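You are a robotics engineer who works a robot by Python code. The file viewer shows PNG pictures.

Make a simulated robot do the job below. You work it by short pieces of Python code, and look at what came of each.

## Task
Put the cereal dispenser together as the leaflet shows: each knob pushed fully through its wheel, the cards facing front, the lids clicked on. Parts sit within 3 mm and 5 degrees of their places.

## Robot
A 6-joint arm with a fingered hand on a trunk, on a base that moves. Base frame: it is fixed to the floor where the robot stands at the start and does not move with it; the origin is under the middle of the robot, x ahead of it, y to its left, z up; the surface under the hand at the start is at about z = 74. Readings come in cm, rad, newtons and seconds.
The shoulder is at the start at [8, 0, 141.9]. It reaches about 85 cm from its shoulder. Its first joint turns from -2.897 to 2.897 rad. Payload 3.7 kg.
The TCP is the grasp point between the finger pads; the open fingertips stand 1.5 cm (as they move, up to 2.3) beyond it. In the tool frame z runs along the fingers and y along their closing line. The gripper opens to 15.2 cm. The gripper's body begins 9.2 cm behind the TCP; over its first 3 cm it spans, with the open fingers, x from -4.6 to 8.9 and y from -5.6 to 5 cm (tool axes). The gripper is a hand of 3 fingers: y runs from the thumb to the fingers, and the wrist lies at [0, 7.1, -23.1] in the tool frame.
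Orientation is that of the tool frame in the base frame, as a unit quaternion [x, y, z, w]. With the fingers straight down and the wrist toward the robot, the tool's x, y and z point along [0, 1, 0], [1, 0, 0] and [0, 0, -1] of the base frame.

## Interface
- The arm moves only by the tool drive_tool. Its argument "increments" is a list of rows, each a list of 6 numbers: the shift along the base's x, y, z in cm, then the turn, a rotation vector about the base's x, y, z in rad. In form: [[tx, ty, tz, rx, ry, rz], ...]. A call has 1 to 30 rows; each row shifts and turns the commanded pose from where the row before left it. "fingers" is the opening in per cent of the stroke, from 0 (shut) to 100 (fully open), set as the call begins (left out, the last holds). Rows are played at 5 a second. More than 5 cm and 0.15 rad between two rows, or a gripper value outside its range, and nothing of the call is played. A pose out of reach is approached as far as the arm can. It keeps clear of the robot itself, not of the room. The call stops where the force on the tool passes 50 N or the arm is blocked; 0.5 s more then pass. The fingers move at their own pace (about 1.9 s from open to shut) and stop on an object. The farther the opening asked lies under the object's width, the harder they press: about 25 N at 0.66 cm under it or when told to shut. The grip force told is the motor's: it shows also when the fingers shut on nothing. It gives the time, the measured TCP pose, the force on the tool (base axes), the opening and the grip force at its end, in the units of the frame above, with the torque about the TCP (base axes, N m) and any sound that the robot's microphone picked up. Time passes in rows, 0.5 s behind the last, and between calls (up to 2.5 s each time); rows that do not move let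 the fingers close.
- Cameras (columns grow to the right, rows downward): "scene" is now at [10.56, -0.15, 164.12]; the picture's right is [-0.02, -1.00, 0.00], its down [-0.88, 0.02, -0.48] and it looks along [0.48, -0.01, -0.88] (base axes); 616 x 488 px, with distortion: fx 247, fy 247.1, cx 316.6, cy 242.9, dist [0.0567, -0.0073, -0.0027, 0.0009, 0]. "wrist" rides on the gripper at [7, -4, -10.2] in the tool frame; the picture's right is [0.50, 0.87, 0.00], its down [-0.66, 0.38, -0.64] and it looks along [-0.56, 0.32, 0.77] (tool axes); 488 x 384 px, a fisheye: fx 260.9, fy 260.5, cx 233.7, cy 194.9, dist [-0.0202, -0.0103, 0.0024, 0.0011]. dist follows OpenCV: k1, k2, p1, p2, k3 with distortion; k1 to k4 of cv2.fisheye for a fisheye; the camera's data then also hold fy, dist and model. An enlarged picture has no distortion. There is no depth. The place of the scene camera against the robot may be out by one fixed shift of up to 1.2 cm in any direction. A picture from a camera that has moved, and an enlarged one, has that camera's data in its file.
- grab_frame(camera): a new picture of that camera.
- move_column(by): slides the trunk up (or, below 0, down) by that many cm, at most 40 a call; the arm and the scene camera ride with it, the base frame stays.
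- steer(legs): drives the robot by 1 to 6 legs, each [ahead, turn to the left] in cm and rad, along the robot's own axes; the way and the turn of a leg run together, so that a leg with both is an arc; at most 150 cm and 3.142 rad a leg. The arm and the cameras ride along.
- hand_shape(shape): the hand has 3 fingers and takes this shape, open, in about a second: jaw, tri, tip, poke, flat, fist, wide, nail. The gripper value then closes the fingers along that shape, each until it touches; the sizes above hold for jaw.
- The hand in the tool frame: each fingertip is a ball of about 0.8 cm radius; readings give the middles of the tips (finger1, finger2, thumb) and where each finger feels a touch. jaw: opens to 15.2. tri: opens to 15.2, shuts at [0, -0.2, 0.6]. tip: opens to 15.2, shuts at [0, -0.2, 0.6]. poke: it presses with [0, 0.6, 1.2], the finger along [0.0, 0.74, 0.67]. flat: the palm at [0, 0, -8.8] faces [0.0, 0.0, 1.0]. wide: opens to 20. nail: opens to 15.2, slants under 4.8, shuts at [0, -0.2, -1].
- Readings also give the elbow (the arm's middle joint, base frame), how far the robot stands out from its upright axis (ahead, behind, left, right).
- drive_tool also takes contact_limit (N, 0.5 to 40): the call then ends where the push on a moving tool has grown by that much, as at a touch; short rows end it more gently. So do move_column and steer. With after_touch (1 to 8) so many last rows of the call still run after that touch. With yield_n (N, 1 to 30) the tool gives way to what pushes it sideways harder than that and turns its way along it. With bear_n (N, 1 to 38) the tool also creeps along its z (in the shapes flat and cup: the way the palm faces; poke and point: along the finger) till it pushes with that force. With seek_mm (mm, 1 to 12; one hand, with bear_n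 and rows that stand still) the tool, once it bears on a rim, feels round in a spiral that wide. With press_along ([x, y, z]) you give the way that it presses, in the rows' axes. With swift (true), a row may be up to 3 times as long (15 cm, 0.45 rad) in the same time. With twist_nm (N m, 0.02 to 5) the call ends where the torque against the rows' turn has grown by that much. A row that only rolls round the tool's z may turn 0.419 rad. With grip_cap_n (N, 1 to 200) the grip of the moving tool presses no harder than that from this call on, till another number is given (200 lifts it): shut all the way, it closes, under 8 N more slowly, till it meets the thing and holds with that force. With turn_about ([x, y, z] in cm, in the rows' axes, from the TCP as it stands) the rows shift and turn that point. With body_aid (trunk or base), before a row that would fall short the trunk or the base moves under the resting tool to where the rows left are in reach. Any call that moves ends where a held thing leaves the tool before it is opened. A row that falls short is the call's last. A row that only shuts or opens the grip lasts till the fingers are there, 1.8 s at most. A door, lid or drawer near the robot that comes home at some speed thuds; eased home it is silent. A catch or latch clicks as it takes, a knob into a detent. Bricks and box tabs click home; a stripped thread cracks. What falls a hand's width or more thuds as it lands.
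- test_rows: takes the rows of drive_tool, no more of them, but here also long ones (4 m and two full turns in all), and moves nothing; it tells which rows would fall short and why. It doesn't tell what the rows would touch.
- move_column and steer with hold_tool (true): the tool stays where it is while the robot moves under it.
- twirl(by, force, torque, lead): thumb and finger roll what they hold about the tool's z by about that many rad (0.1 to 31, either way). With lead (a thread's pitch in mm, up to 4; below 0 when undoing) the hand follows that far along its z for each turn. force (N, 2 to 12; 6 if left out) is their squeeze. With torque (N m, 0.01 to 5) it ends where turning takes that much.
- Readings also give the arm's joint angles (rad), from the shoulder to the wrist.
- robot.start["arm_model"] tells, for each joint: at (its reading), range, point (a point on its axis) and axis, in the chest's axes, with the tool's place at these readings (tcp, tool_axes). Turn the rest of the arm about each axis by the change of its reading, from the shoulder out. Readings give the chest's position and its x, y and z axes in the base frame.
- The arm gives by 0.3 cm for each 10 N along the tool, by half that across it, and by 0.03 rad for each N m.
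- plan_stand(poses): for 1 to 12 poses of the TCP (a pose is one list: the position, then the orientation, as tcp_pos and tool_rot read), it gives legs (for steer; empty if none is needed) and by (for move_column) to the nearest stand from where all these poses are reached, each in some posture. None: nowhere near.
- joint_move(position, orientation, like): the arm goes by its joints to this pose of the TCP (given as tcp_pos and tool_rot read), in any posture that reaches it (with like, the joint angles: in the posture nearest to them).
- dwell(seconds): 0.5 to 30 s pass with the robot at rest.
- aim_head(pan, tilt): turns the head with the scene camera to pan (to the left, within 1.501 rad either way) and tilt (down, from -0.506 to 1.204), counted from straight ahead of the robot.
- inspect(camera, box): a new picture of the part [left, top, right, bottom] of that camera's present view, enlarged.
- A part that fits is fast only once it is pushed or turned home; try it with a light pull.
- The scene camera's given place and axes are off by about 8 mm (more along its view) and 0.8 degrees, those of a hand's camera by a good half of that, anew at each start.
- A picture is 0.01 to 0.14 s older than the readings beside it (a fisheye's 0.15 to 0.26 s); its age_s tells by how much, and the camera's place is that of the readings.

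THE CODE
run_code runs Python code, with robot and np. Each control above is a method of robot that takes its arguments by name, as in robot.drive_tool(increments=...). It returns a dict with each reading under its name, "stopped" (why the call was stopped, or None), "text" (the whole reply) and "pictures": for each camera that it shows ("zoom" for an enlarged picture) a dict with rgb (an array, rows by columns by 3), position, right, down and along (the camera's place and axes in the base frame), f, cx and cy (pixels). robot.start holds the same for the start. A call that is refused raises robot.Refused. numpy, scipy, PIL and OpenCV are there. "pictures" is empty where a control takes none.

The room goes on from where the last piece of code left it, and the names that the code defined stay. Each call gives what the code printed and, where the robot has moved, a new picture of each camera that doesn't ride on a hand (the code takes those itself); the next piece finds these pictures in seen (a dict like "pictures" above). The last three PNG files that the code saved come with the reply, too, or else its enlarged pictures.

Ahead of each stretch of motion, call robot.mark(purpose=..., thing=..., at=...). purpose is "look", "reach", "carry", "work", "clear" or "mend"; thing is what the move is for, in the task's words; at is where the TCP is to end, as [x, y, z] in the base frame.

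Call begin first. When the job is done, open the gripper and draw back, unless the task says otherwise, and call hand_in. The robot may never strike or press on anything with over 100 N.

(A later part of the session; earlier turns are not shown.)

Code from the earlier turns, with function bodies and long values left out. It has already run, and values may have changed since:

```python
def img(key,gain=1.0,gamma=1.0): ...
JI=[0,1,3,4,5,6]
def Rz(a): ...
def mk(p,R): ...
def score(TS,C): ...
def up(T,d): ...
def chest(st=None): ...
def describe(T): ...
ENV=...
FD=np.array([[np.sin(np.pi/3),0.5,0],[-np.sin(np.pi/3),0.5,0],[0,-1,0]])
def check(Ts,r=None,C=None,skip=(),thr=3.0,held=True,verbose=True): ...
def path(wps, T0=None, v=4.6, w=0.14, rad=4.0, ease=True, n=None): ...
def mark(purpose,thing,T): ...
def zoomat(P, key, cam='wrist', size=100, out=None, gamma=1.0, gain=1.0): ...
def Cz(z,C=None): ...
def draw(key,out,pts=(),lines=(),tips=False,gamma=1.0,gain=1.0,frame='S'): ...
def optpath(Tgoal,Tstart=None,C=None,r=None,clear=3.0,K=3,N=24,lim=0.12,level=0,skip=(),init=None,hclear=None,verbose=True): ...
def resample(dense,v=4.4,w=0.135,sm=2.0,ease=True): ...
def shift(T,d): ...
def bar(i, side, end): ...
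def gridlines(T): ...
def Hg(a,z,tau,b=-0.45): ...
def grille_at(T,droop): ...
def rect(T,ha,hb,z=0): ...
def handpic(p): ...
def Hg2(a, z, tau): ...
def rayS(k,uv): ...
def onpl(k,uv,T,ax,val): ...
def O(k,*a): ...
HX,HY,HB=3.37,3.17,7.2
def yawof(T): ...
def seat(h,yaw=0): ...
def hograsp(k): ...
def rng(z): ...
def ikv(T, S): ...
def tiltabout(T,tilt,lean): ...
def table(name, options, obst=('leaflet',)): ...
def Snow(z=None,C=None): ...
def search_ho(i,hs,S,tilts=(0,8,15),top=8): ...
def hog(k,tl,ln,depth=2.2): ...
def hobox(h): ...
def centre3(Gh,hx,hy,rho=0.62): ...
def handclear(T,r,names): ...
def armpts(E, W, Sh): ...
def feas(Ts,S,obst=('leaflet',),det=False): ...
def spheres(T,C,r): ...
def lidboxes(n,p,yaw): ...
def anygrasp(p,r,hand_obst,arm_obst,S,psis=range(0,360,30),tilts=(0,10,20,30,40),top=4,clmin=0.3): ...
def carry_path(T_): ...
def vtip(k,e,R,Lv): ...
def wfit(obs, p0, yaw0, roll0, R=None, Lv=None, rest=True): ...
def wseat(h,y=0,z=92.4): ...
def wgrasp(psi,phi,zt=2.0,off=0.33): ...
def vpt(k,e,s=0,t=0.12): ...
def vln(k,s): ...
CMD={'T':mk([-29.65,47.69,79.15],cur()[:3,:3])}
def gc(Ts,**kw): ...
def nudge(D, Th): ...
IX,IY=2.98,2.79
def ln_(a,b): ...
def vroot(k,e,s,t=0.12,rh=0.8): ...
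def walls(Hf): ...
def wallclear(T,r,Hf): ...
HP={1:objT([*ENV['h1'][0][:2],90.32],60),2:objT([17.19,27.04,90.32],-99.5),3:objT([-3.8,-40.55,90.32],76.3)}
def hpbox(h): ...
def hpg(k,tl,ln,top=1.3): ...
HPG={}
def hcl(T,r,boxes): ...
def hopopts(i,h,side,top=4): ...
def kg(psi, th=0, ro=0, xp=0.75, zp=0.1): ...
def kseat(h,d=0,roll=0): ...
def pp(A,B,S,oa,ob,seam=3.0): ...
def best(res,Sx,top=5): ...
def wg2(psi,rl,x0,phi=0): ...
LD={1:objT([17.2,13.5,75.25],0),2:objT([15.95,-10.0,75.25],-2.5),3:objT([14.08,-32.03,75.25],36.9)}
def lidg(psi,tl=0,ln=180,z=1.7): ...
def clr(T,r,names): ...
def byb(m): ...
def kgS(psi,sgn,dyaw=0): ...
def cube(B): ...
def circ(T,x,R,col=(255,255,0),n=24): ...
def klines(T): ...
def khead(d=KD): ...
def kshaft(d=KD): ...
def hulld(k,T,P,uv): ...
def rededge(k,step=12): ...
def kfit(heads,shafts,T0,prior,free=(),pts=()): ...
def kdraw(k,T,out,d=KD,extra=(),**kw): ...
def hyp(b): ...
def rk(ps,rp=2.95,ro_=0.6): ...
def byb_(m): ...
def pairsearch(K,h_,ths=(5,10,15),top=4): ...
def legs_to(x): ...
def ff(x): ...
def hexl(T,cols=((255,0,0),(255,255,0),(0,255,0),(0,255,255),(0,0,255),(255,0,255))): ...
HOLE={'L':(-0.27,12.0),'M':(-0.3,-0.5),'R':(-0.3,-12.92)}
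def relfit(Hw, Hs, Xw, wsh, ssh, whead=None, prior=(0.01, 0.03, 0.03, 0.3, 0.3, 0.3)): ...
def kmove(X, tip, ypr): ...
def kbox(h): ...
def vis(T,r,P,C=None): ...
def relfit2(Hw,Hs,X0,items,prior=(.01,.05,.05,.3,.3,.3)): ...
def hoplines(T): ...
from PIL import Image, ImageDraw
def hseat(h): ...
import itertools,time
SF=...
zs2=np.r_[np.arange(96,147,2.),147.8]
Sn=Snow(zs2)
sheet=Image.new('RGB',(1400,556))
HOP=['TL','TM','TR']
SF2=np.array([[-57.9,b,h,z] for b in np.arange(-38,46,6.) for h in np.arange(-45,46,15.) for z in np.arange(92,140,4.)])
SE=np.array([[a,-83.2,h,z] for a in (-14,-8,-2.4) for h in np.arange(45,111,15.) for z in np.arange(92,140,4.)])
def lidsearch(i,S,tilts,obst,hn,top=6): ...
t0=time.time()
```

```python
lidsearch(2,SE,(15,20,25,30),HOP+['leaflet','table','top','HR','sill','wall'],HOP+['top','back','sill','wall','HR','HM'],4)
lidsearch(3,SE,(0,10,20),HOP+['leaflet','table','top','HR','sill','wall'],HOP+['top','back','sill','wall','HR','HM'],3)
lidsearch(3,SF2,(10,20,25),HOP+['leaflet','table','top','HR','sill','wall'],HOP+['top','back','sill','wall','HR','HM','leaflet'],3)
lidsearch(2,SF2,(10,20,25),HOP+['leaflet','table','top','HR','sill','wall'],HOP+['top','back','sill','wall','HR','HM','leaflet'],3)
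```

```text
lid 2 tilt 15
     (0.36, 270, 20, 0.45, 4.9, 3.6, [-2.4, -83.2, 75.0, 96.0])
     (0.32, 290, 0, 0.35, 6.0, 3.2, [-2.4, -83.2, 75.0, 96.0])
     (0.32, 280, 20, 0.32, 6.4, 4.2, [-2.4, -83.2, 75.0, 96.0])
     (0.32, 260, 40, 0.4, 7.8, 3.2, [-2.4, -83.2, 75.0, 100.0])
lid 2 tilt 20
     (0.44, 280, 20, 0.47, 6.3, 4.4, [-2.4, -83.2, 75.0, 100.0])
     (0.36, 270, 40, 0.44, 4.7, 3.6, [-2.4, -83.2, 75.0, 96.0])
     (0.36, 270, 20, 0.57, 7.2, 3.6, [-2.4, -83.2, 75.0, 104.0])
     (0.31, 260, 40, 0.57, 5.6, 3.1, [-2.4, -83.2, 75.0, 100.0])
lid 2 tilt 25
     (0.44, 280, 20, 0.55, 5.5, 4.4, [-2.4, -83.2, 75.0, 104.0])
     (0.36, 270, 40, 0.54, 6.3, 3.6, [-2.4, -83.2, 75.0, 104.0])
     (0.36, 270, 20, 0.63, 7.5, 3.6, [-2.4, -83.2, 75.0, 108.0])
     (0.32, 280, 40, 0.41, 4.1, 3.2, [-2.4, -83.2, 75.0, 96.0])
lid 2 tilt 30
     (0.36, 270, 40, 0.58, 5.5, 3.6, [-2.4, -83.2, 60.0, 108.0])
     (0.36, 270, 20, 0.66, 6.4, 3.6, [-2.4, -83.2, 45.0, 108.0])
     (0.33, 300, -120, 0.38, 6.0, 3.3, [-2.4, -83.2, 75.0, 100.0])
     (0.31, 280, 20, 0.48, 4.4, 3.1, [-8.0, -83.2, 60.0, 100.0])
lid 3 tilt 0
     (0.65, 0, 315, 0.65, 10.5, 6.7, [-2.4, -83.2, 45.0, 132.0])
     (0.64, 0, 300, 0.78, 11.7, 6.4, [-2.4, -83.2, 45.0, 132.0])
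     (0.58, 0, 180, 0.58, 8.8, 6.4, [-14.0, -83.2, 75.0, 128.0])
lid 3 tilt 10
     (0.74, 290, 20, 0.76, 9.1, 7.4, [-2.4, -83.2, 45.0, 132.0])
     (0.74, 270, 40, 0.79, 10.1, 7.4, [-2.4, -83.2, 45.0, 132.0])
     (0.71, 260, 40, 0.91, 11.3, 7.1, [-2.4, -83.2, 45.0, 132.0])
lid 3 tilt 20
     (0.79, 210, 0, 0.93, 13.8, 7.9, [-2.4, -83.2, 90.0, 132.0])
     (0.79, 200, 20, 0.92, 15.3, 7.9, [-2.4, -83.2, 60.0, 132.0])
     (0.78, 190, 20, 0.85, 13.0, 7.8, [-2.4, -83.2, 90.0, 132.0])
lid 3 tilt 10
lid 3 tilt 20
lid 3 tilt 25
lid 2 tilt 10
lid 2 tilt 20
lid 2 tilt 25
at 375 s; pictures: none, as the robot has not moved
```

```python
SF3=np.array([[-57.9,b,h,z] for b in np.arange(-36,17,4.) for h in np.arange(-90,91,15.) for z in list(np.arange(112,145,4.))+[147.8]])
nb=len(np.arange(-36,17,4.)); nh=13; nz=10
for key,(G,rc,cl) in HPG.items():
    if key[0] not in (3,7,11): continue
    Tp=HP[3]@G
    hc=handclear(Tp,rc+1.0,['leaflet','prop2','HR','KR'])
    if hc<0.8: continue
    m,q=feas([Tp,up(Tp,5)],SF3,obst=['leaflet','HR','TM','top'])
    Tq=hseat('R')@G
    hq=handclear(Tq,rc+1.0,['TM'])
    mq,qq=feas([up(Tq,2.5),Tq],SF3,obst=['leaflet','TM'])
    a=m.reshape(nb,nh,nz).max(2); b=mq.reshape(nb,nh,nz).max(2); both=np.minimum(a,b)
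    if a.max()<0.08: continue
    print(key,'hc',round(hc,1),round(hq,1),'pick by b',a.max(1).round(2).tolist(),'\n        both',both.max(1).round(2).tolist(),'heading',(both.argmax(1)*15-90).tolist())
```

```text
03, 0.05, 0.11, 0.16, 0.18, 0.22, 0.26, 0.26, 0.24, 0.23, 0.25, 0.23, 0.14, -0.16] heading [15, 75, 75, 75, 75, 75, 75, 60, 45, 15, -75, -60, -60, -60]
(3, 10, 150) hc 5.0 1.6 pick by b [0.26, 0.13, 0.17, 0.26, 0.29, 0.33, 0.36, 0.38, 0.34, 0.32, 0.29, 0.2, -0.05, -0.37] 
        both [-0.01, 0.08, 0.13, 0.16, 0.18, 0.21, 0.25, 0.25, 0.22, 0.22, 0.25, 0.2, -0.05, -0.37] heading [0, 90, 90, 90, 90, 90, 75, 60, -90, 15, -75, -45, -45, -60]
(3, 10, 180) hc 6.0 1.7 pick by b [0.21, 0.11, 0.15, 0.21, 0.26, 0.29, 0.32, 0.32, 0.32, 0.27, 0.23, 0.06, -0.24, -0.56] 
        both [0.02, 0.08, 0.12, 0.15, 0.18, 0.2, 0.2, 0.2, 0.2, 0.22, 0.21, 0.06, -0.24, -0.56] heading [-15, 75, 75, 75, 75, 75, 75, 45, 30, -75, -45, -45, -45, -45]
(3, 10, 210) hc 7.5 1.9 pick by b [0.19, 0.1, 0.1, 0.16, 0.21, 0.25, 0.25, 0.29, 0.28, 0.25, 0.16, -0.08, -0.38, -0.69] 
        both [0.07, 0.05, 0.07, 0.11, 0.15, 0.17, 0.19, 0.17, 0.17, 0.18, 0.16, -0.08, -0.38, -0.69] heading [-30, -45, 75, 90, 75, 75, 60, 45, -75, -75, -45, -45, -45, -45]
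(3, 10, 240) hc 7.9 2.0 pick by b [0.19, 0.11, 0.06, 0.12, 0.17, 0.2, 0.24, 0.24, 0.26, 0.21, 0.14, -0.14, -0.43, -0.73] 
        both [0.06, 0.04, 0.05, 0.09, 0.15, 0.17, 0.17, 0.15, 0.14, 0.16, 0.14, -0.14, -0.43, -0.73] heading [-30, -45, 60, 75, 75, 75, 60, 45, -75, -75, -45, -45, -45, -45]
(3, 10, 270) hc 8.3 2.1 pick by b [0.2, 0.13, 0.05, 0.08, 0.15, 0.2, 0.23, 0.27, 0.27, 0.24, 0.14, -0.09, -0.37, -0.66] 
        both [0.03, 0.03, 0.02, 0.07, 0.13, 0.18, 0.15, 0.13, 0.14, 0.17, 0.14, -0.09, -0.37, -0.66] heading [-15, -45, 60, 75, 75, 75, 60, 45, -75, -75, -45, -45, -45, -45]
(3, 10, 300) hc 8.3 2.0 pick by b [0.23, 0.15, 0.08, 0.07, 0.14, 0.2, 0.26, 0.27, 0.31, 0.24, 0.22, 0.06, -0.21, -0.49] 
        both [0.01, 0.01, -0.0, 0.07, 0.11, 0.14, 0.17, 0.14, 0.14, 0.15, 0.16, 0.06, -0.21, -0.49] heading [15, -15, 75, 60, 75, 75, 60, 45, 30, -60, -60, -45, -45, -45]
(3, 10, 330) hc 8.2 1.8 pick by b [0.27, 0.2, 0.14, 0.07, 0.14, 0.21, 0.28, 0.3, 0.34, 0.28, 0.26, 0.17, 0.01, -0.28] 
        both [-0.03, -0.05, 0.0, 0.04, 0.07, 0.1, 0.11, 0.17, 0.2, 0.16, 0.18, 0.16, 0.01, -0.28] heading [45, 0, 60, 45, 60, 60, 45, 60, 45, 15, 0, -45, -45, -45]
(3, 20, 240) hc 7.8 2.1 pick by b [0.15, 0.08, 0.02, 0.07, 0.12, 0.13, 0.17, 0.17, 0.12, -0.04, -0.3, -0.58, -0.87, -1.16] 
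        both [0.1, 0.07, 0.02, 0.07, 0.09, 0.12, 0.1, 0.09, 0.12, -0.04, -0.3, -0.58, -0.87, -1.16] heading [-60, -75, 45, 60, 60, 45, 30, -45, -45, -45, -45, -45, -45, -45]
(3, 20, 270) hc 8.8 2.5 pick by b [0.15, 0.09, 0.01, 0.05, 0.11, 0.15, 0.18, 0.18, 0.14, 0.01, -0.24, -0.49, -0.76, -1.04] 
        both [0.09, 0.04, 0.01, 0.05, 0.09, 0.06, 0.04, 0.08, 0.11, 0.01, -0.24, -0.49, -0.76, -1.04] heading [-30, -45, -75, 60, 60, 45, 45, -60, -60, -30, -45, -45, -45, -45]
(3, 20, 300) hc 8.7 2.1 pick by b [0.17, 0.09, 0.05, 0.05, 0.11, 0.17, 0.19, 0.23, 0.2, 0.16, 0.05, -0.19, -0.45, -0.72] 
        both [0.0, -0.0, -0.0, 0.05, 0.08, 0.11, 0.15, 0.12, 0.12, 0.15, 0.05, -0.19, -0.45, -0.72] heading [15, -15, -45, 60, 45, 45, 45, 30, -45, -45, -30, -45, -45, -45]
(3, 30, 270) hc 9.6 3.3 pick by b [0.12, 0.06, -0.0, 0.03, 0.07, 0.1, 0.1, -0.01, -0.21, -0.44, -0.68, -0.92, -1.18, -1.46] 
        both [0.11, 0.06, -0.0, 0.03, 0.01, -0.0, 0.04, -0.01, -0.21, -0.44, -0.68, -0.92, -1.18, -1.46] heading [-60, -75, -90, 45, 30, 15, -45, -30, -30, -30, -30, -45, -45, -45]
(7, 0, 0) hc 8.2 1.9 pick by b [0.12, 0.09, 0.06, 0.01, -0.03, -0.05, -0.09, -0.09, -0.19, -0.4, -0.66, -0.94, -1.23, -1.52] 
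        both [0.0, 0.01, 0.0, 0.01, -0.03, -0.05, -0.09, -0.09, -0.19, -0.4, -0.66, -0.94, -1.23, -1.52] heading [30, 30, 15, -60, -45, -60, -60, -60, -45, -45, -45, -45, -45, -45]
(7, 10, 0) hc 8.1 1.6 pick by b [0.11, 0.09, 0.07, 0.05, 0.0, -0.02, -0.04, -0.08, -0.08, -0.22, -0.46, -0.72, -1.0, -1.28] 
        both [0.01, 0.03, 0.04, 0.05, 0.0, -0.02, -0.04, -0.08, -0.08, -0.22, -0.46, -0.72, -1.0, -1.28] heading [60, 30, 15, -15, -45, -30, -90, -30, -30, -30, -45, -45, -45, -45]
(7, 10, 30) hc 7.9 1.5 pick by b [0.21, 0.17, 0.14, 0.1, 0.07, 0.04, 0.01, -0.03, -0.06, -0.08, -0.3, -0.56, -0.84, -1.14] 
        both [0.04, 0.09, 0.07, 0.06, 0.07, 0.04, 0.01, -0.03, -0.06, -0.08, -0.3, -0.56, -0.84, -1.14] heading [75, 45, 30, -90, -45, -60, -30, -30, -60, -45, -45, -45, -45, -45]
(7, 10, 60) hc 6.9 1.4 pick by b [0.26, 0.23, 0.19, 0.15, 0.12, 0.06, 0.04, -0.01, -0.05, -0.07, -0.25, -0.52, -0.81, -1.11] 
        both [0.1, 0.11, 0.1, 0.1, 0.12, 0.06, 0.04, -0.01, -0.05, -0.07, -0.25, -0.52, -0.81, -1.11] heading [75, 45, 15, -15, -45, -60, -45, -45, -30, -60, -45, -45, -45, -45]
(7, 10, 90) hc 6.3 1.5 pick by b [0.27, 0.23, 0.18, 0.15, 0.12, 0.06, 0.01, -0.03, -0.06, -0.08, -0.31, -0.6, -0.9, -1.2] 
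        both [0.1, 0.11, 0.09, 0.08, 0.12, 0.06, 0.01, -0.03, -0.06, -0.08, -0.31, -0.6, -0.9, -1.2] heading [75, 45, 0, -45, -45, -60, -30, -30, -75, -45, -45, -45, -45, -45]
(7, 10, 120) hc 6.3 1.5 pick by b [0.25, 0.19, 0.16, 0.1, 0.05, 0.01, -0.02, -0.06, -0.09, -0.19, -0.47, -0.76, -1.06, -1.37] 
        both [0.08, 0.07, 0.07, 0.09, 0.05, 0.01, -0.02, -0.06, -0.09, -0.19, -0.47, -0.76, -1.06, -1.37] heading [45, 15, -15, -45, -30, -75, -60, -90, -60, -45, -45, -45, -45, -45]
(7, 10, 150) hc 7.0 1.6 pick by b [0.18, 0.12, 0.09, 0.04, -0.02, -0.06, -0.1, -0.11, -0.18, -0.39, -0.67, -0.96, -1.26, -1.57] 
        both [0.04, 0.04, 0.04, 0.04, -0.02, -0.06, -0.1, -0.11, -0.18, -0.39, -0.67, -0.96, -1.26, -1.57] heading [30, 30, -30, -30, -75, -60, -60, -75, -45, -45, -45, -45, -45, -45]
(7, 10, 180) hc 7.4 1.7 pick by b [0.09, 0.07, 0.02, -0.02, -0.06, -0.09, -0.14, -0.19, -0.33, -0.58, -0.85, -1.14, -1.45, -1.75] 
        both [-0.02, 0.01, -0.01, -0.02, -0.06, -0.09, -0.14, -0.19, -0.33, -0.58, -0.85, -1.14, -1.45, -1.75] heading [45, 0, -75, -45, -60, -90, -75, -60, -45, -45, -45, -45, -45, -45]
(11, 0, 0) hc 2.6 1.9 pick by b [-0.01, 0.03, 0.05, 0.07, 0.09, 0.09, 0.08, 0.08, 0.08, 0.04, -0.15, -0.38, -0.63, -0.88] 
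        both [-0.06, -0.05, -0.06, -0.09, -0.08, -0.08, -0.12, -0.12, -0.13, -0.18, -0.16, -0.38, -0.63, -0.88] heading [45, 45, -30, -45, -45, -60, -60, -60, -60, -60, -45, -30, -45, -45]
(11, 10, 0) hc 3.1 1.6 pick by b [-0.04, -0.03, 0.02, 0.03, 0.07, 0.08, 0.1, 0.1, 0.1, 0.08, -0.01, -0.22, -0.46, -0.7] 
        both [-0.24, -0.19, -0.2, -0.19, -0.2, -0.19, -0.21, -0.23, -0.28, -0.32, -0.35, -0.41, -0.48, -0.7] heading [15, 15, 15, 0, 0, 0, -15, -15, -15, -30, -15, -30, -30, -45]
(11, 10, 30) hc 2.3 1.5 pick by b [0.01, 0.05, 0.06, 0.09, 0.12, 0.15, 0.16, 0.16, 0.16, 0.13, 0.11, -0.06, -0.3, -0.55] 
        both [-0.25, -0.19, -0.17, -0.17, -0.15, -0.16, -0.18, -0.2, -0.22, -0.24, -0.3, -0.34, -0.4, -0.55] heading [15, 15, 15, -15, 0, -15, -15, -15, -15, -15, -30, -15, -15, -45]
(11, 10, 60) hc 2.0 1.4 pick by b [0.08, 0.11, 0.14, 0.16, 0.19, 0.2, 0.2, 0.21, 0.19, 0.2, 0.12, 0.01, -0.23, -0.48] 
        both [-0.17, -0.13, -0.09, -0.07, -0.08, -0.12, -0.11, -0.12, -0.14, -0.15, -0.16, -0.23, -0.3, -0.48] heading [15, 0, 0, 15, -15, -30, -30, -30, -30, -30, -15, -30, -30, -45]
(11, 10, 90) hc 1.8 1.5 pick by b [0.13, 0.17, 0.18, 0.18, 0.2, 0.21, 0.22, 0.23, 0.19, 0.19, 0.13, -0.02, -0.27, -0.53] 
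        both [-0.06, -0.05, -0.06, -0.08, -0.05, -0.07, -0.09, -0.1, -0.12, -0.13, -0.11, -0.13, -0.27, -0.53] heading [30, -15, -30, -45, -45, -45, -60, -60, 45, -60, -45, -30, -45, -45]
(11, 10, 120) hc 1.6 1.5 pick by b [0.15, 0.17, 0.19, 0.17, 0.2, 0.21, 0.21, 0.19, 0.19, 0.14, 0.1, -0.15, -0.4, -0.67] 
        both [-0.03, -0.03, -0.04, -0.02, -0.07, -0.05, -0.06, -0.11, -0.11, -0.12, -0.09, -0.2, -0.4, -0.67] heading [0, -15, -30, -45, -60, -60, 75, -75, -75, -75, -75, -60, -45, -45]
(11, 10, 150) hc 1.5 1.6 pick by b [0.1, 0.13, 0.14, 0.15, 0.15, 0.14, 0.12, 0.13, 0.1, 0.07, -0.09, -0.34, -0.6, -0.87] 
        both [0.02, -0.01, -0.0, -0.01, -0.02, -0.03, -0.05, -0.06, -0.06, -0.14, -0.26, -0.34, -0.6, -0.87] heading [-15, -45, -45, -60, -75, -75, -90, -90, -90, -75, -60, -45, -45, -45]
at 375 s; pictures: none, as the robot has not moved
```

```python
C=chest(); hs=np.arange(-75,31,15.); zs3=np.r_[np.arange(112,145,4.),147.8]
for bb in (11.2,6,0):
  S=np.array([[C[0,3],bb,h,z] for h in hs for z in zs3]); out=[]
  for key,(G,rc,cl) in HPG.items():
    if key[0] not in (3,7,11): continue
    Tp=HP[3]@G
    hc=handclear(Tp,rc+1.0,['leaflet','prop2','HR','KR'])
    if hc<0.8: continue
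    m,c,q=feas([Tp,up(Tp,5)],S,obst=['leaflet','HR','TM','top'],det=True); m1=np.minimum(m,c/12)
    Tq=hseat('R')@G
    mq,qq=feas([up(Tq,2.5),Tq],S,obst=['leaflet','TM'])
    a=m1.reshape(len(hs),-1); b=mq.reshape(len(hs),-1); both=np.minimum(a.max(1),b.max(1)); i=both.argmax(); ja=i*len(zs3)+a[i].argmax(); jb=i*len(zs3)+b[i].argmax()
    out.append((round(float(both[i]),2),key,hs[i],f'pick m {m[ja]:.2f} c {c[ja]:.1f} z {S[ja,3]} q {q[ja,JI].round(2)} hc {hc:.1f} place {mq[jb]:.2f} z {S[jb,3]} q {qq[jb,JI].round(2)}'))
  print('b',bb)
  for o in sorted(out,reverse=True)[:5]: print('  ',*o)
```

```text
b 11.2
   0.26 (3, 10, 60) -30.0 pick m 0.26 c 3.1 z 124.0 q [ 0.34  1.01  0.93  0.43 -1.21  2.48] hc 4.5 place 0.29 z 147.8 q [-0.36  0.81  1.   -0.85 -1.66 -1.91]
   0.26 (3, 10, 30) -30.0 pick m 0.26 c 3.3 z 124.0 q [ 0.31  1.03  0.92  0.33 -1.23  2.5 ] hc 6.0 place 0.27 z 147.8 q [-0.34  0.89  0.86 -0.8  -1.68 -1.93]
   0.22 (3, 10, 90) -45.0 pick m 0.22 c 3.4 z 124.0 q [ 0.08  1.03  0.89  0.5  -1.2   2.51] hc 3.8 place 0.31 z 147.8 q [-0.66  0.76  1.07 -0.87 -1.65 -1.85]
   0.2 (3, 10, 120) -45.0 pick m 0.20 c 2.4 z 116.0 q [ 0.1   1.21  0.79  0.54 -1.34  2.58] hc 4.0 place 0.32 z 147.8 q [-0.64  0.69  1.22 -0.83 -1.64 -1.85]
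   0.19 (3, 10, 0) -30.0 pick m 0.21 c 2.3 z 120.0 q [ 0.28  1.15  0.83  0.24 -1.3   2.53] hc 7.3 place 0.21 z 147.8 q [-0.31  0.94  0.76 -0.72 -1.66 -1.93]
b 6
   0.27 (3, 10, 120) -75.0 pick m 0.32 c 3.2 z 124.0 q [-0.55  0.97  1.02  0.46 -1.27  2.69] hc 4.0 place 0.29 z 147.8 q [-1.31  0.81  0.99 -0.85 -1.66 -1.68]
   0.26 (3, 10, 150) -75.0 pick m 0.26 c 3.3 z 120.0 q [-0.54  1.12  0.89  0.48 -1.36  2.73] hc 5.0 place 0.28 z 147.8 q [-1.29  0.76  1.13 -0.79 -1.67 -1.7 ]
   0.25 (3, 10, 90) -60.0 pick m 0.31 c 4.2 z 132.0 q [-0.28  0.81  1.04  0.45 -1.09  2.57] hc 3.8 place 0.25 z 147.8 q [-1.05  0.81  0.97 -0.88 -1.71 -1.73]
   0.25 (3, 10, 60) 15.0 pick m 0.25 c 3.1 z 124.0 q [ 1.15  1.02  0.92  0.45 -1.21  2.46] hc 4.5 place 0.29 z 147.8 q [ 0.44  0.78  1.05 -0.85 -1.67 -1.94]
   0.25 (3, 10, 30) 15.0 pick m 0.25 c 3.3 z 124.0 q [ 1.12  1.04  0.91  0.34 -1.23  2.48] hc 6.0 place 0.26 z 147.8 q [ 0.46  0.86  0.92 -0.8  -1.69 -1.96]
b 0
   0.27 (3, 10, 120) 30.0 pick m 0.27 c 3.3 z 124.0 q [ 1.41  1.01  0.94  0.55 -1.29  2.55] hc 4.0 place 0.27 z 147.8 q [ 0.64  0.64  1.31 -0.84 -1.69 -1.87]
   0.26 (3, 10, 90) 30.0 pick m 0.30 c 3.6 z 128.0 q [ 1.39  0.9   1.01  0.51 -1.19  2.5 ] hc 3.8 place 0.26 z 147.8 q [ 0.62  0.71  1.18 -0.88 -1.7  -1.87]
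   0.24 (3, 10, 60) 30.0 pick m 0.38 c 3.2 z 128.0 q [ 1.35  0.87  1.08  0.41 -1.19  2.52] hc 4.5 place 0.24 z 147.8 q [ 0.63  0.79  1.03 -0.87 -1.72 -1.89]
   0.22 (3, 10, 180) -75.0 pick m 0.22 c 4.4 z 128.0 q [-0.63  0.94  0.97  0.42 -1.33  2.79] hc 6.0 place 0.22 z 147.8 q [-1.37  0.74  1.17 -0.72 -1.73 -1.63]
   0.22 (3, 10, 150) 15.0 pick m 0.29 c 3.5 z 124.0 q [ 1.15  1.02  0.95  0.55 -1.39  2.61] hc 5.0 place 0.22 z 147.8 q [ 0.37  0.58  1.47 -0.78 -1.73 -1.88]
at 375 s; pictures: none, as the robot has not moved
```

```python
for h in 'LMR': ENV.pop('T'+h,None)
zoomat((HP[2]@[0,0,-7,1])[:3],'h2a',cam='scene',size=70)
draw('h2a','a.png',lines=hoplines(HP[2]))
G,rc,cl=HPG[(7,30,270)]; Tg=HP[2]@G; print(describe(Tg),rc)
for z in (108,110,112,114,116,118):
    print(z); check([up(Tg,6),up(Tg,3),Tg],r=rc+1.5,C=Cz(z),skip=('h2',),thr=5)
print([(G@[*(d*rc+[0,0,0.6]),1])[:3].round(2) for d in FD])
```

```text
p=[16.89 27.09 87.85] psi=110.5 tilt=30.0 lean=170 6.7780921601872
108
n=3 min margin 0.26 at 0 q=[ 0.056  1.28   0.     0.83  -0.956 -1.586 -1.672] maxjump 0.06 end q=[ 0.056  1.171  0.     0.843 -0.957 -1.531 -1.593] clear: {'h1': (2.89, 'forearm', 2), 'HL': (4.81, 'cam', 2)}
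110
n=3 min margin 0.26 at 2 q=[ 0.056  1.142  0.     0.831 -0.959 -1.507 -1.559] maxjump 0.05 end q=[ 0.056  1.142  0.     0.831 -0.959 -1.507 -1.559] clear: {'h1': (3.75, 'forearm', 2), 'HL': (4.81, 'cam', 2)}
112
n=3 min margin 0.25 at 2 q=[ 0.056  1.116  0.     0.811 -0.962 -1.481 -1.522] maxjump 0.05 end q=[ 0.056  1.116  0.     0.811 -0.962 -1.481 -1.522] clear: {'h1': (4.72, 'forearm', 2), 'HL': (4.81, 'cam', 2)}
114
n=3 min margin 0.22 at 2 q=[ 0.056  1.095  0.     0.782 -0.966 -1.452 -1.48 ] maxjump 0.06 end q=[ 0.056  1.095  0.     0.782 -0.966 -1.452 -1.48 ] clear: {'HL': (4.81, 'cam', 2)}
116
n=3 min margin 0.19 at 2 q=[ 0.056  1.078  0.     0.743 -0.972 -1.42  -1.434] maxjump 0.07 end q=[ 0.056  1.078  0.     0.743 -0.972 -1.42  -1.434] clear: {'HL': (4.81, 'cam', 2)}
118
n=3 min margin 0.15 at 2 q=[ 0.056  1.067  0.     0.691 -0.981 -1.385 -1.381] maxjump 0.08 end q=[ 0.056  1.067  0.     0.691 -0.981 -1.385 -1.381] clear: {'HL': (4.81, 'cam', 2)}
[array([-0.  , -5.87, -6.38]), array([-5.87,  2.94, -1.3 ]), array([ 5.87,  2.94, -1.3 ])]
at 375 s; pictures: a.png
```

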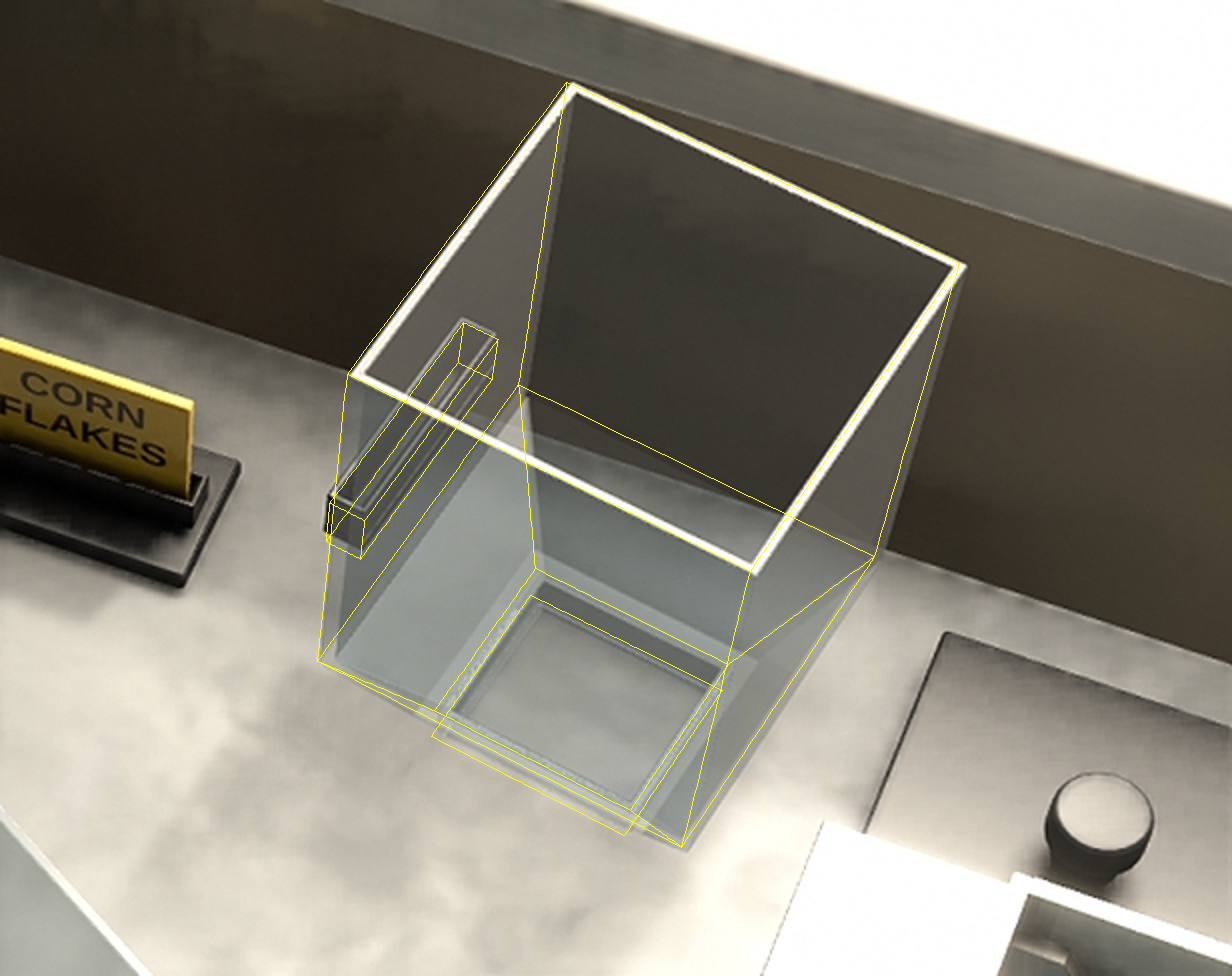

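```python
G2,rc2,ok,cl=hpg(7,30,270,top=1.5); print(rc2,ok,cl)
Tg=HP[2]@G2; ZT=114.; dz=chest()[2,3]-ZT
Tab=up(Tg,5+dz)
T0=CMD['T']
rel=[shift(T0,[-0.15,0,0]),shift(T0,[-0.35,0,0]),shift(T0,[-0.7,0,0])]
Tm=shift(T0,[-2.6,2.5,6.5])
ret=path([shift(T0,[-1.8,0.3,1.5]),Tm],T0=rel[-1],v=3.0,ease=False)
check(rel+ret,r=3.8,thr=3); 
for T in rel+ret: print(describe(T),clr(T,3.8,['KL','HL','leaflet','top','KM']))
D=optpath(Tab,Tstart=Tm,r=8.4,clear=3.0); P2=resample(D); check(P2,r=8.4,thr=5)
for T in P2[::3]: print(describe(T))
```

```text
6.7780921601872 True -0.10257595910208073
n=6 min margin 0.44 at 0 q=[ 0.957  0.305  0.     1.006  1.395 -1.438  1.429] maxjump 0.18 end q=[ 0.931  0.141  0.     1.494  1.36  -1.474  1.754] clear: {'top': (0.62, 'fing0', 0), 'leaflet': (1.69, 'wrist', 2), 'HM': (1.6, 'fing0', 0), 'HL': (0.18, 'fing2', 0), 'KM': (2.22, 'fing0', 1), 'KL': (-0.55, 'fing0', 3)}
p=[-7.   12.05 90.47] psi=-128.3 tilt=38.6 lean=-120 {'KL': (-0.02, 'fing2', 0), 'HL': (0.18, 'fing2', 2), 'top': (0.62, 'fing0', 0)}
p=[-7.2  12.05 90.47] psi=-128.3 tilt=38.6 lean=-120 {'KL': (-0.02, 'fing2', 0), 'HL': (0.38, 'fing2', 2), 'top': (0.66, 'fing0', 0)}
p=[-7.55 12.05 90.47] psi=-128.3 tilt=38.6 lean=-120 {'KL': (-0.02, 'fing2', 0), 'HL': (0.73, 'fing2', 2), 'top': (0.79, 'fing0', 0)}
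p=[-8.72 12.59 92.51] psi=-128.3 tilt=38.6 lean=-120 {'KL': (-0.55, 'fing0', 0)}
p=[-9.09 13.57 94.74] psi=-128.3 tilt=38.6 lean=-120 {'KL': (0.02, 'fing0', 0)}
p=[-9.45 14.55 96.97] psi=-128.3 tilt=38.6 lean=-120 {}
n=34 min margin 0.04 at 20 q=[ 0.259  1.153  0.     0.48  -0.137 -1.885 -0.194] maxjump 0.12 end q=[ 0.056  1.153  0.     0.837 -0.958 -1.517 -1.573] clear: {'HM': (4.31, 'fing0', 0), 'HL': (0.03, 'fing0', 0), 'KL': (2.18, 'fing0', 0)}
p=[-8.75 14.87 97.96] psi=-123.7 tilt=38.1 lean=-120
p=[ -4.8   16.32 101.42] psi=-101.7 tilt=33.7 lean=-122
p=[  0.23  17.74 102.93] psi=-80.7 tilt=28.2 lean=-130
p=[  4.83  19.41 103.45] psi=-60.1 tilt=24.0 lean=-143
p=[  7.63  20.99 104.  ] psi=-38.8 tilt=22.5 lean=-156
p=[  9.14  22.18 105.22] psi=-16.7 tilt=23.0 lean=-165
p=[ 10.36  23.04 107.44] psi=5.9 tilt=24.2 lean=-169
p=[ 11.76  23.72 110.55] psi=28.7 tilt=25.2 lean=-172
p=[ 13.32  24.38 114.36] psi=51.3 tilt=26.1 lean=-175
p=[ 14.8   25.16 118.45] psi=73.8 tilt=27.0 lean=-179
p=[ 16.07  26.18 122.22] psi=95.9 tilt=28.4 lean=175
p=[ 16.89  27.09 124.37] psi=110.5 tilt=30.0 lean=170
at 375 s; pictures: none, as the robot has not moved
```

```python
Tm=shift(T0,[-4.2,3.2,5.5])
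ret=[shift(T0,[-1.9,0.3,0.5]),shift(T0,[-3.1,1.3,2.2]),Tm]
check(rel+ret,r=3.8,thr=3); 
for T in rel+ret: print(describe(T),clr(T,3.8,['KL','HL','leaflet','top','KM']))
D=optpath(Tab,Tstart=Tm,r=8.4,clear=3.0,K=4,lim=0.2); P2=resample(D); check(P2,r=8.4,thr=5)
for T in P2[::3]: print(describe(T),round(score(T,chest())[0],2),clr(T,8.4,['KL','HL','leaflet','top','KM','h1','HM']))
```

```text
n=6 min margin 0.44 at 0 q=[ 0.957  0.305  0.     1.006  1.395 -1.438  1.429] maxjump 0.23 end q=[ 0.935  0.09   0.     1.521  1.362 -1.474  1.729] clear: {'top': (0.62, 'fing0', 0), 'leaflet': (1.69, 'wrist', 2), 'HM': (1.6, 'fing0', 0), 'HL': (0.18, 'fing2', 0), 'KM': (2.22, 'fing0', 1), 'KL': (-0.3, 'fing0', 3)}
p=[-7.   12.05 90.47] psi=-128.3 tilt=38.6 lean=-120 {'KL': (-0.02, 'fing2', 0), 'HL': (0.18, 'fing2', 2), 'top': (0.62, 'fing0', 0)}
p=[-7.2  12.05 90.47] psi=-128.3 tilt=38.6 lean=-120 {'KL': (-0.02, 'fing2', 0), 'HL': (0.38, 'fing2', 2), 'top': (0.66, 'fing0', 0)}
p=[-7.55 12.05 90.47] psi=-128.3 tilt=38.6 lean=-120 {'KL': (-0.02, 'fing2', 0), 'HL': (0.73, 'fing2', 2), 'top': (0.79, 'fing0', 0)}
p=[-8.75 12.35 90.97] psi=-128.3 tilt=38.6 lean=-120 {'KL': (-0.3, 'fing0', 0)}
p=[-9.95 13.35 92.67] psi=-128.3 tilt=38.6 lean=-120 {'KL': (0.41, 'fing0', 1)}
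p=[-11.05  15.25  95.97] psi=-128.3 tilt=38.6 lean=-120 {}
n=35 min margin 0.20 at 16 q=[ 0.441  0.652  0.     1.221  0.244 -1.808  0.255] maxjump 0.11 end q=[ 0.056  1.153  0.     0.837 -0.958 -1.517 -1.573] clear: {'HM': (2.66, 'fing1', 9), 'HL': (2.77, 'fing1', 9), 'KL': (1.57, 'fing0', 0), 'KM': (4.63, 'fing1', 8)}
p=[-11.41  14.48  96.26] psi=-124.7 tilt=36.7 lean=-122 0.48 {}
p=[-10.59  11.65  97.17] psi=-106.9 tilt=29.0 lean=-137 0.31 {}
p=[-6.18 10.82 98.2 ] psi=-88.1 tilt=27.5 lean=-157 0.23 {}
p=[-0.29 12.19 99.83] psi=-68.2 tilt=31.8 lean=-170 0.21 {}
p=[  4.92  14.58 101.63] psi=-46.9 tilt=37.5 lean=-175 0.2 {}
p=[  8.64  16.57 103.23] psi=-24.5 tilt=41.8 lean=-176 0.2 {}
p=[ 11.15  18.09 104.9 ] psi=-1.1 tilt=43.4 lean=-175 0.2 {}
p=[ 12.91  19.48 107.19] psi=22.5 tilt=42.3 lean=-172 0.21 {}
p=[ 14.26  21.22 110.76] psi=45.7 tilt=39.2 lean=-171 0.22 {}
p=[ 15.22  23.25 115.44] psi=68.1 tilt=34.9 lean=-172 0.25 {}
p=[ 15.94  25.24 120.33] psi=89.6 tilt=31.1 lean=-179 0.32 {}
p=[ 16.77  26.9  124.02] psi=108.4 tilt=29.9 lean=172 0.27 {}
at 375 s; pictures: none, as the robot has not moved
```

```python
mark('clear','left knob',Tm)
res=gc(rel,r=3.8)
tips=np.array(res['fingertips']); rr=np.hypot(tips[:,0],tips[:,1]); print(rr, res['text'].split('touch:')[1].split('\n')[0] if 'touch:' in res['text'] else 'no touch')
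if rr.min()>3.2 and not res['stopped']:
    res=gc(ret)
zoomat([-4,12,91],'k2z',cam='scene',size=60,out='a.png')
```

```text
t=376.2 p=[-7.6  12.06 90.52] psi=-128.2 tilt=38.5 lean=-120 F=[-0.3 -0.6 -0.5] M=[-0.02  0.   -0.02] w=6.09 g=0.1 stop=None
   q [0.97, 0.281, 0.0, 1.045, 1.391, -1.45, 1.435] base [-57.8  11.2 145.7] 24.5 tips [[3.66, 2.11, 0.6], [-2.24, 1.29, 0.56], [0.0, -4.23, 0.63]] ["joints allow a turn about the tool's z of: [1.222, -4.887]", 'stops so far: 3']
   meas-cmd [-0.05  0.01  0.05] [-0.3  -0.29 -0.06]
[4.225 2.585 4.23 ] no touch
at 376 s; pictures: scene, a.png
```

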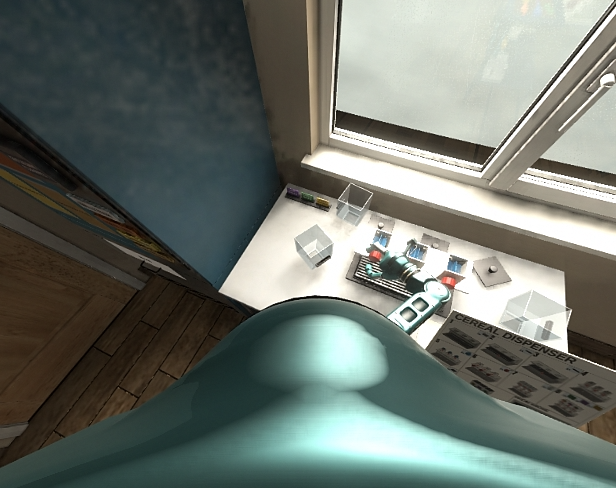

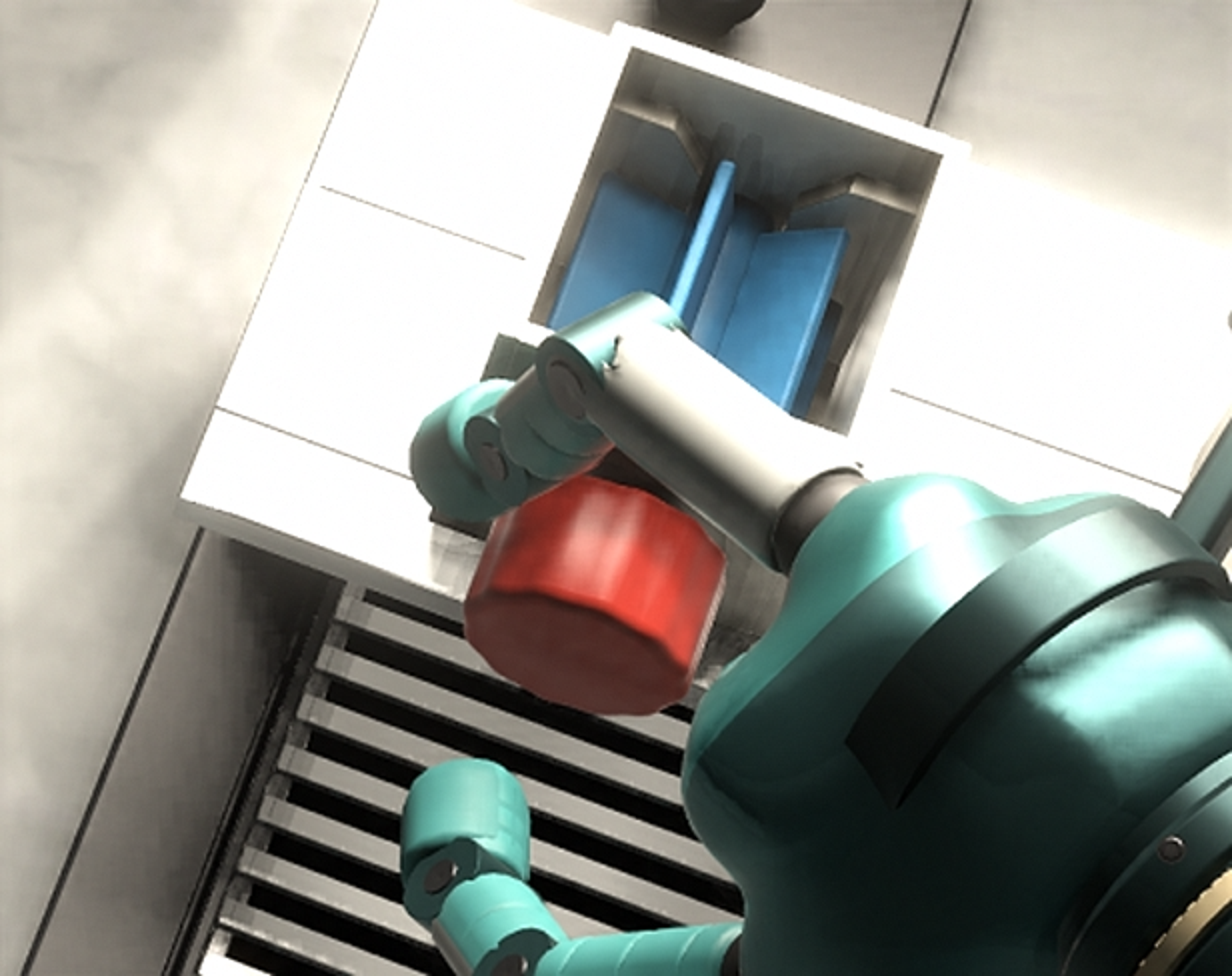

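```python
res=gc(ret,r=3.8)
if not res['stopped']:
    mark('reach','far hopper',up(Tg,5))
    res=gc(P2,r=8.4)
zoomat([-4,-0.5,91],'kall',cam='scene',size=130,out='a.png')
```

```text
t=377.5 p=[-11.09  15.26  96.01] psi=-128.4 tilt=38.6 lean=-120 F=[-0.4 -0.2  0.9] M=[0.03 0.03 0.04] w=6.08 g=0.1 stop=None
   q [0.935, 0.089, 0.0, 1.527, 1.363, -1.475, 1.735] base [-57.6  11.1 145.8] 24.5 tips [[3.38, 1.87, 0.54], [-3.26, 1.96, 0.58], [-0.04, -3.79, 0.62]] ["joints allow a turn about the tool's z of: [1.047, -0.873]", 'stops so far: 3']
   meas-cmd [-0.04  0.01  0.04] [ 0.01  0.02 -0.07]
t=383.9 p=[ 15.56  24.59 118.69] psi=82.6 tilt=32.2 lean=-176 F=[-0.7  0.4  0.4] M=[-0.02 -0.03  0.  ] w=15.16 g=0.1 stop=None
   q [0.138, 1.051, 0.0, 0.934, -0.757, -1.716, -1.173] base [-57.7  11.2 145.7] 24.5 tips [[7.22, 4.25, 0.55], [-7.26, 4.26, 0.7], [0.0, -8.35, 0.63]] ["joints allow a turn about the tool's z of: [4.189, -1.745]", 'stops so far: 3']
t=385.4 p=[ 16.9   27.23 124.31] psi=110.7 tilt=29.9 lean=171 F=[ 0.4 -0.5 -0.3] M=[-0.   -0.03  0.01] w=15.16 g=0.1 stop=None
   q [0.054, 1.143, 0.0, 0.86, -0.96, -1.524, -1.585] base [-57.6  11.1 145.8] 24.5 tips [[7.22, 4.25, 0.55], [-7.26, 4.26, 0.7], [0.0, -8.35, 0.63]] ["joints allow a turn about the tool's z of: [0.349, -1.222]", 'stops so far: 3']
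   meas-cmd [ 0.    0.14 -0.06] [-0.05  0.15  0.22]
at 385 s; pictures: scene, a.png
```

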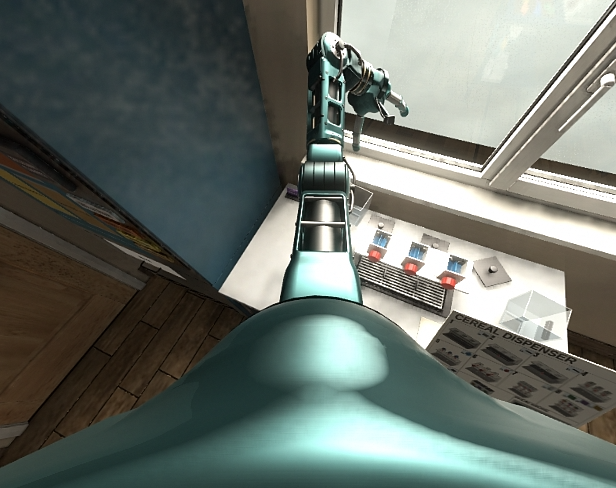

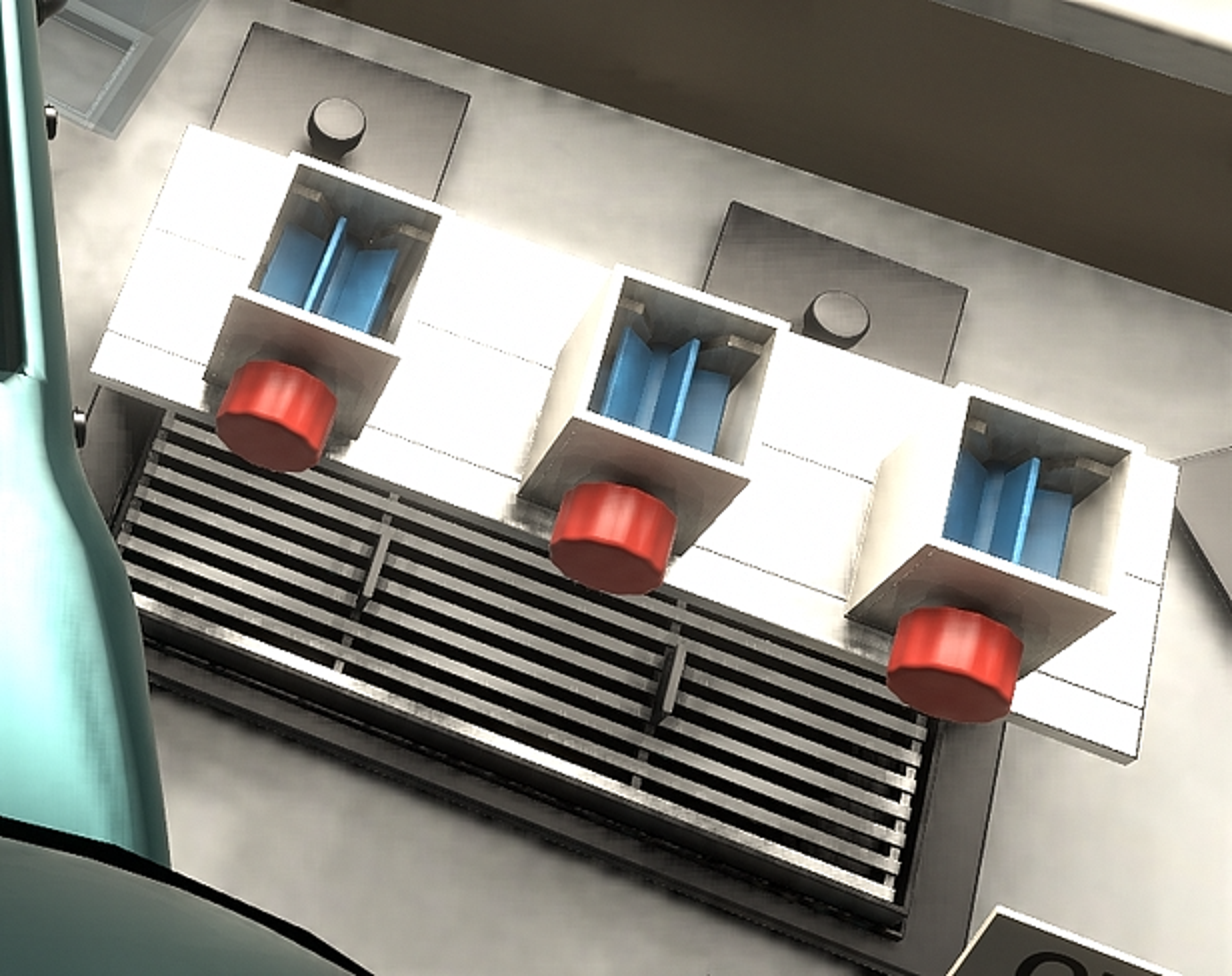

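```python
sheet=Image.new('RGB',(1232,976*2//2))
for i,h in enumerate('LMR'):
    zoomat([*HOLE[h],92.5],'top'+h,cam='scene',size=48)
    draw('top'+h,f'{"abc"[i]}.png',lines=rect(seat(h),HX,HY)+rect(seat(h),IX,IY))
```

```text
at 385 s; pictures: a.png, b.png, c.png
```

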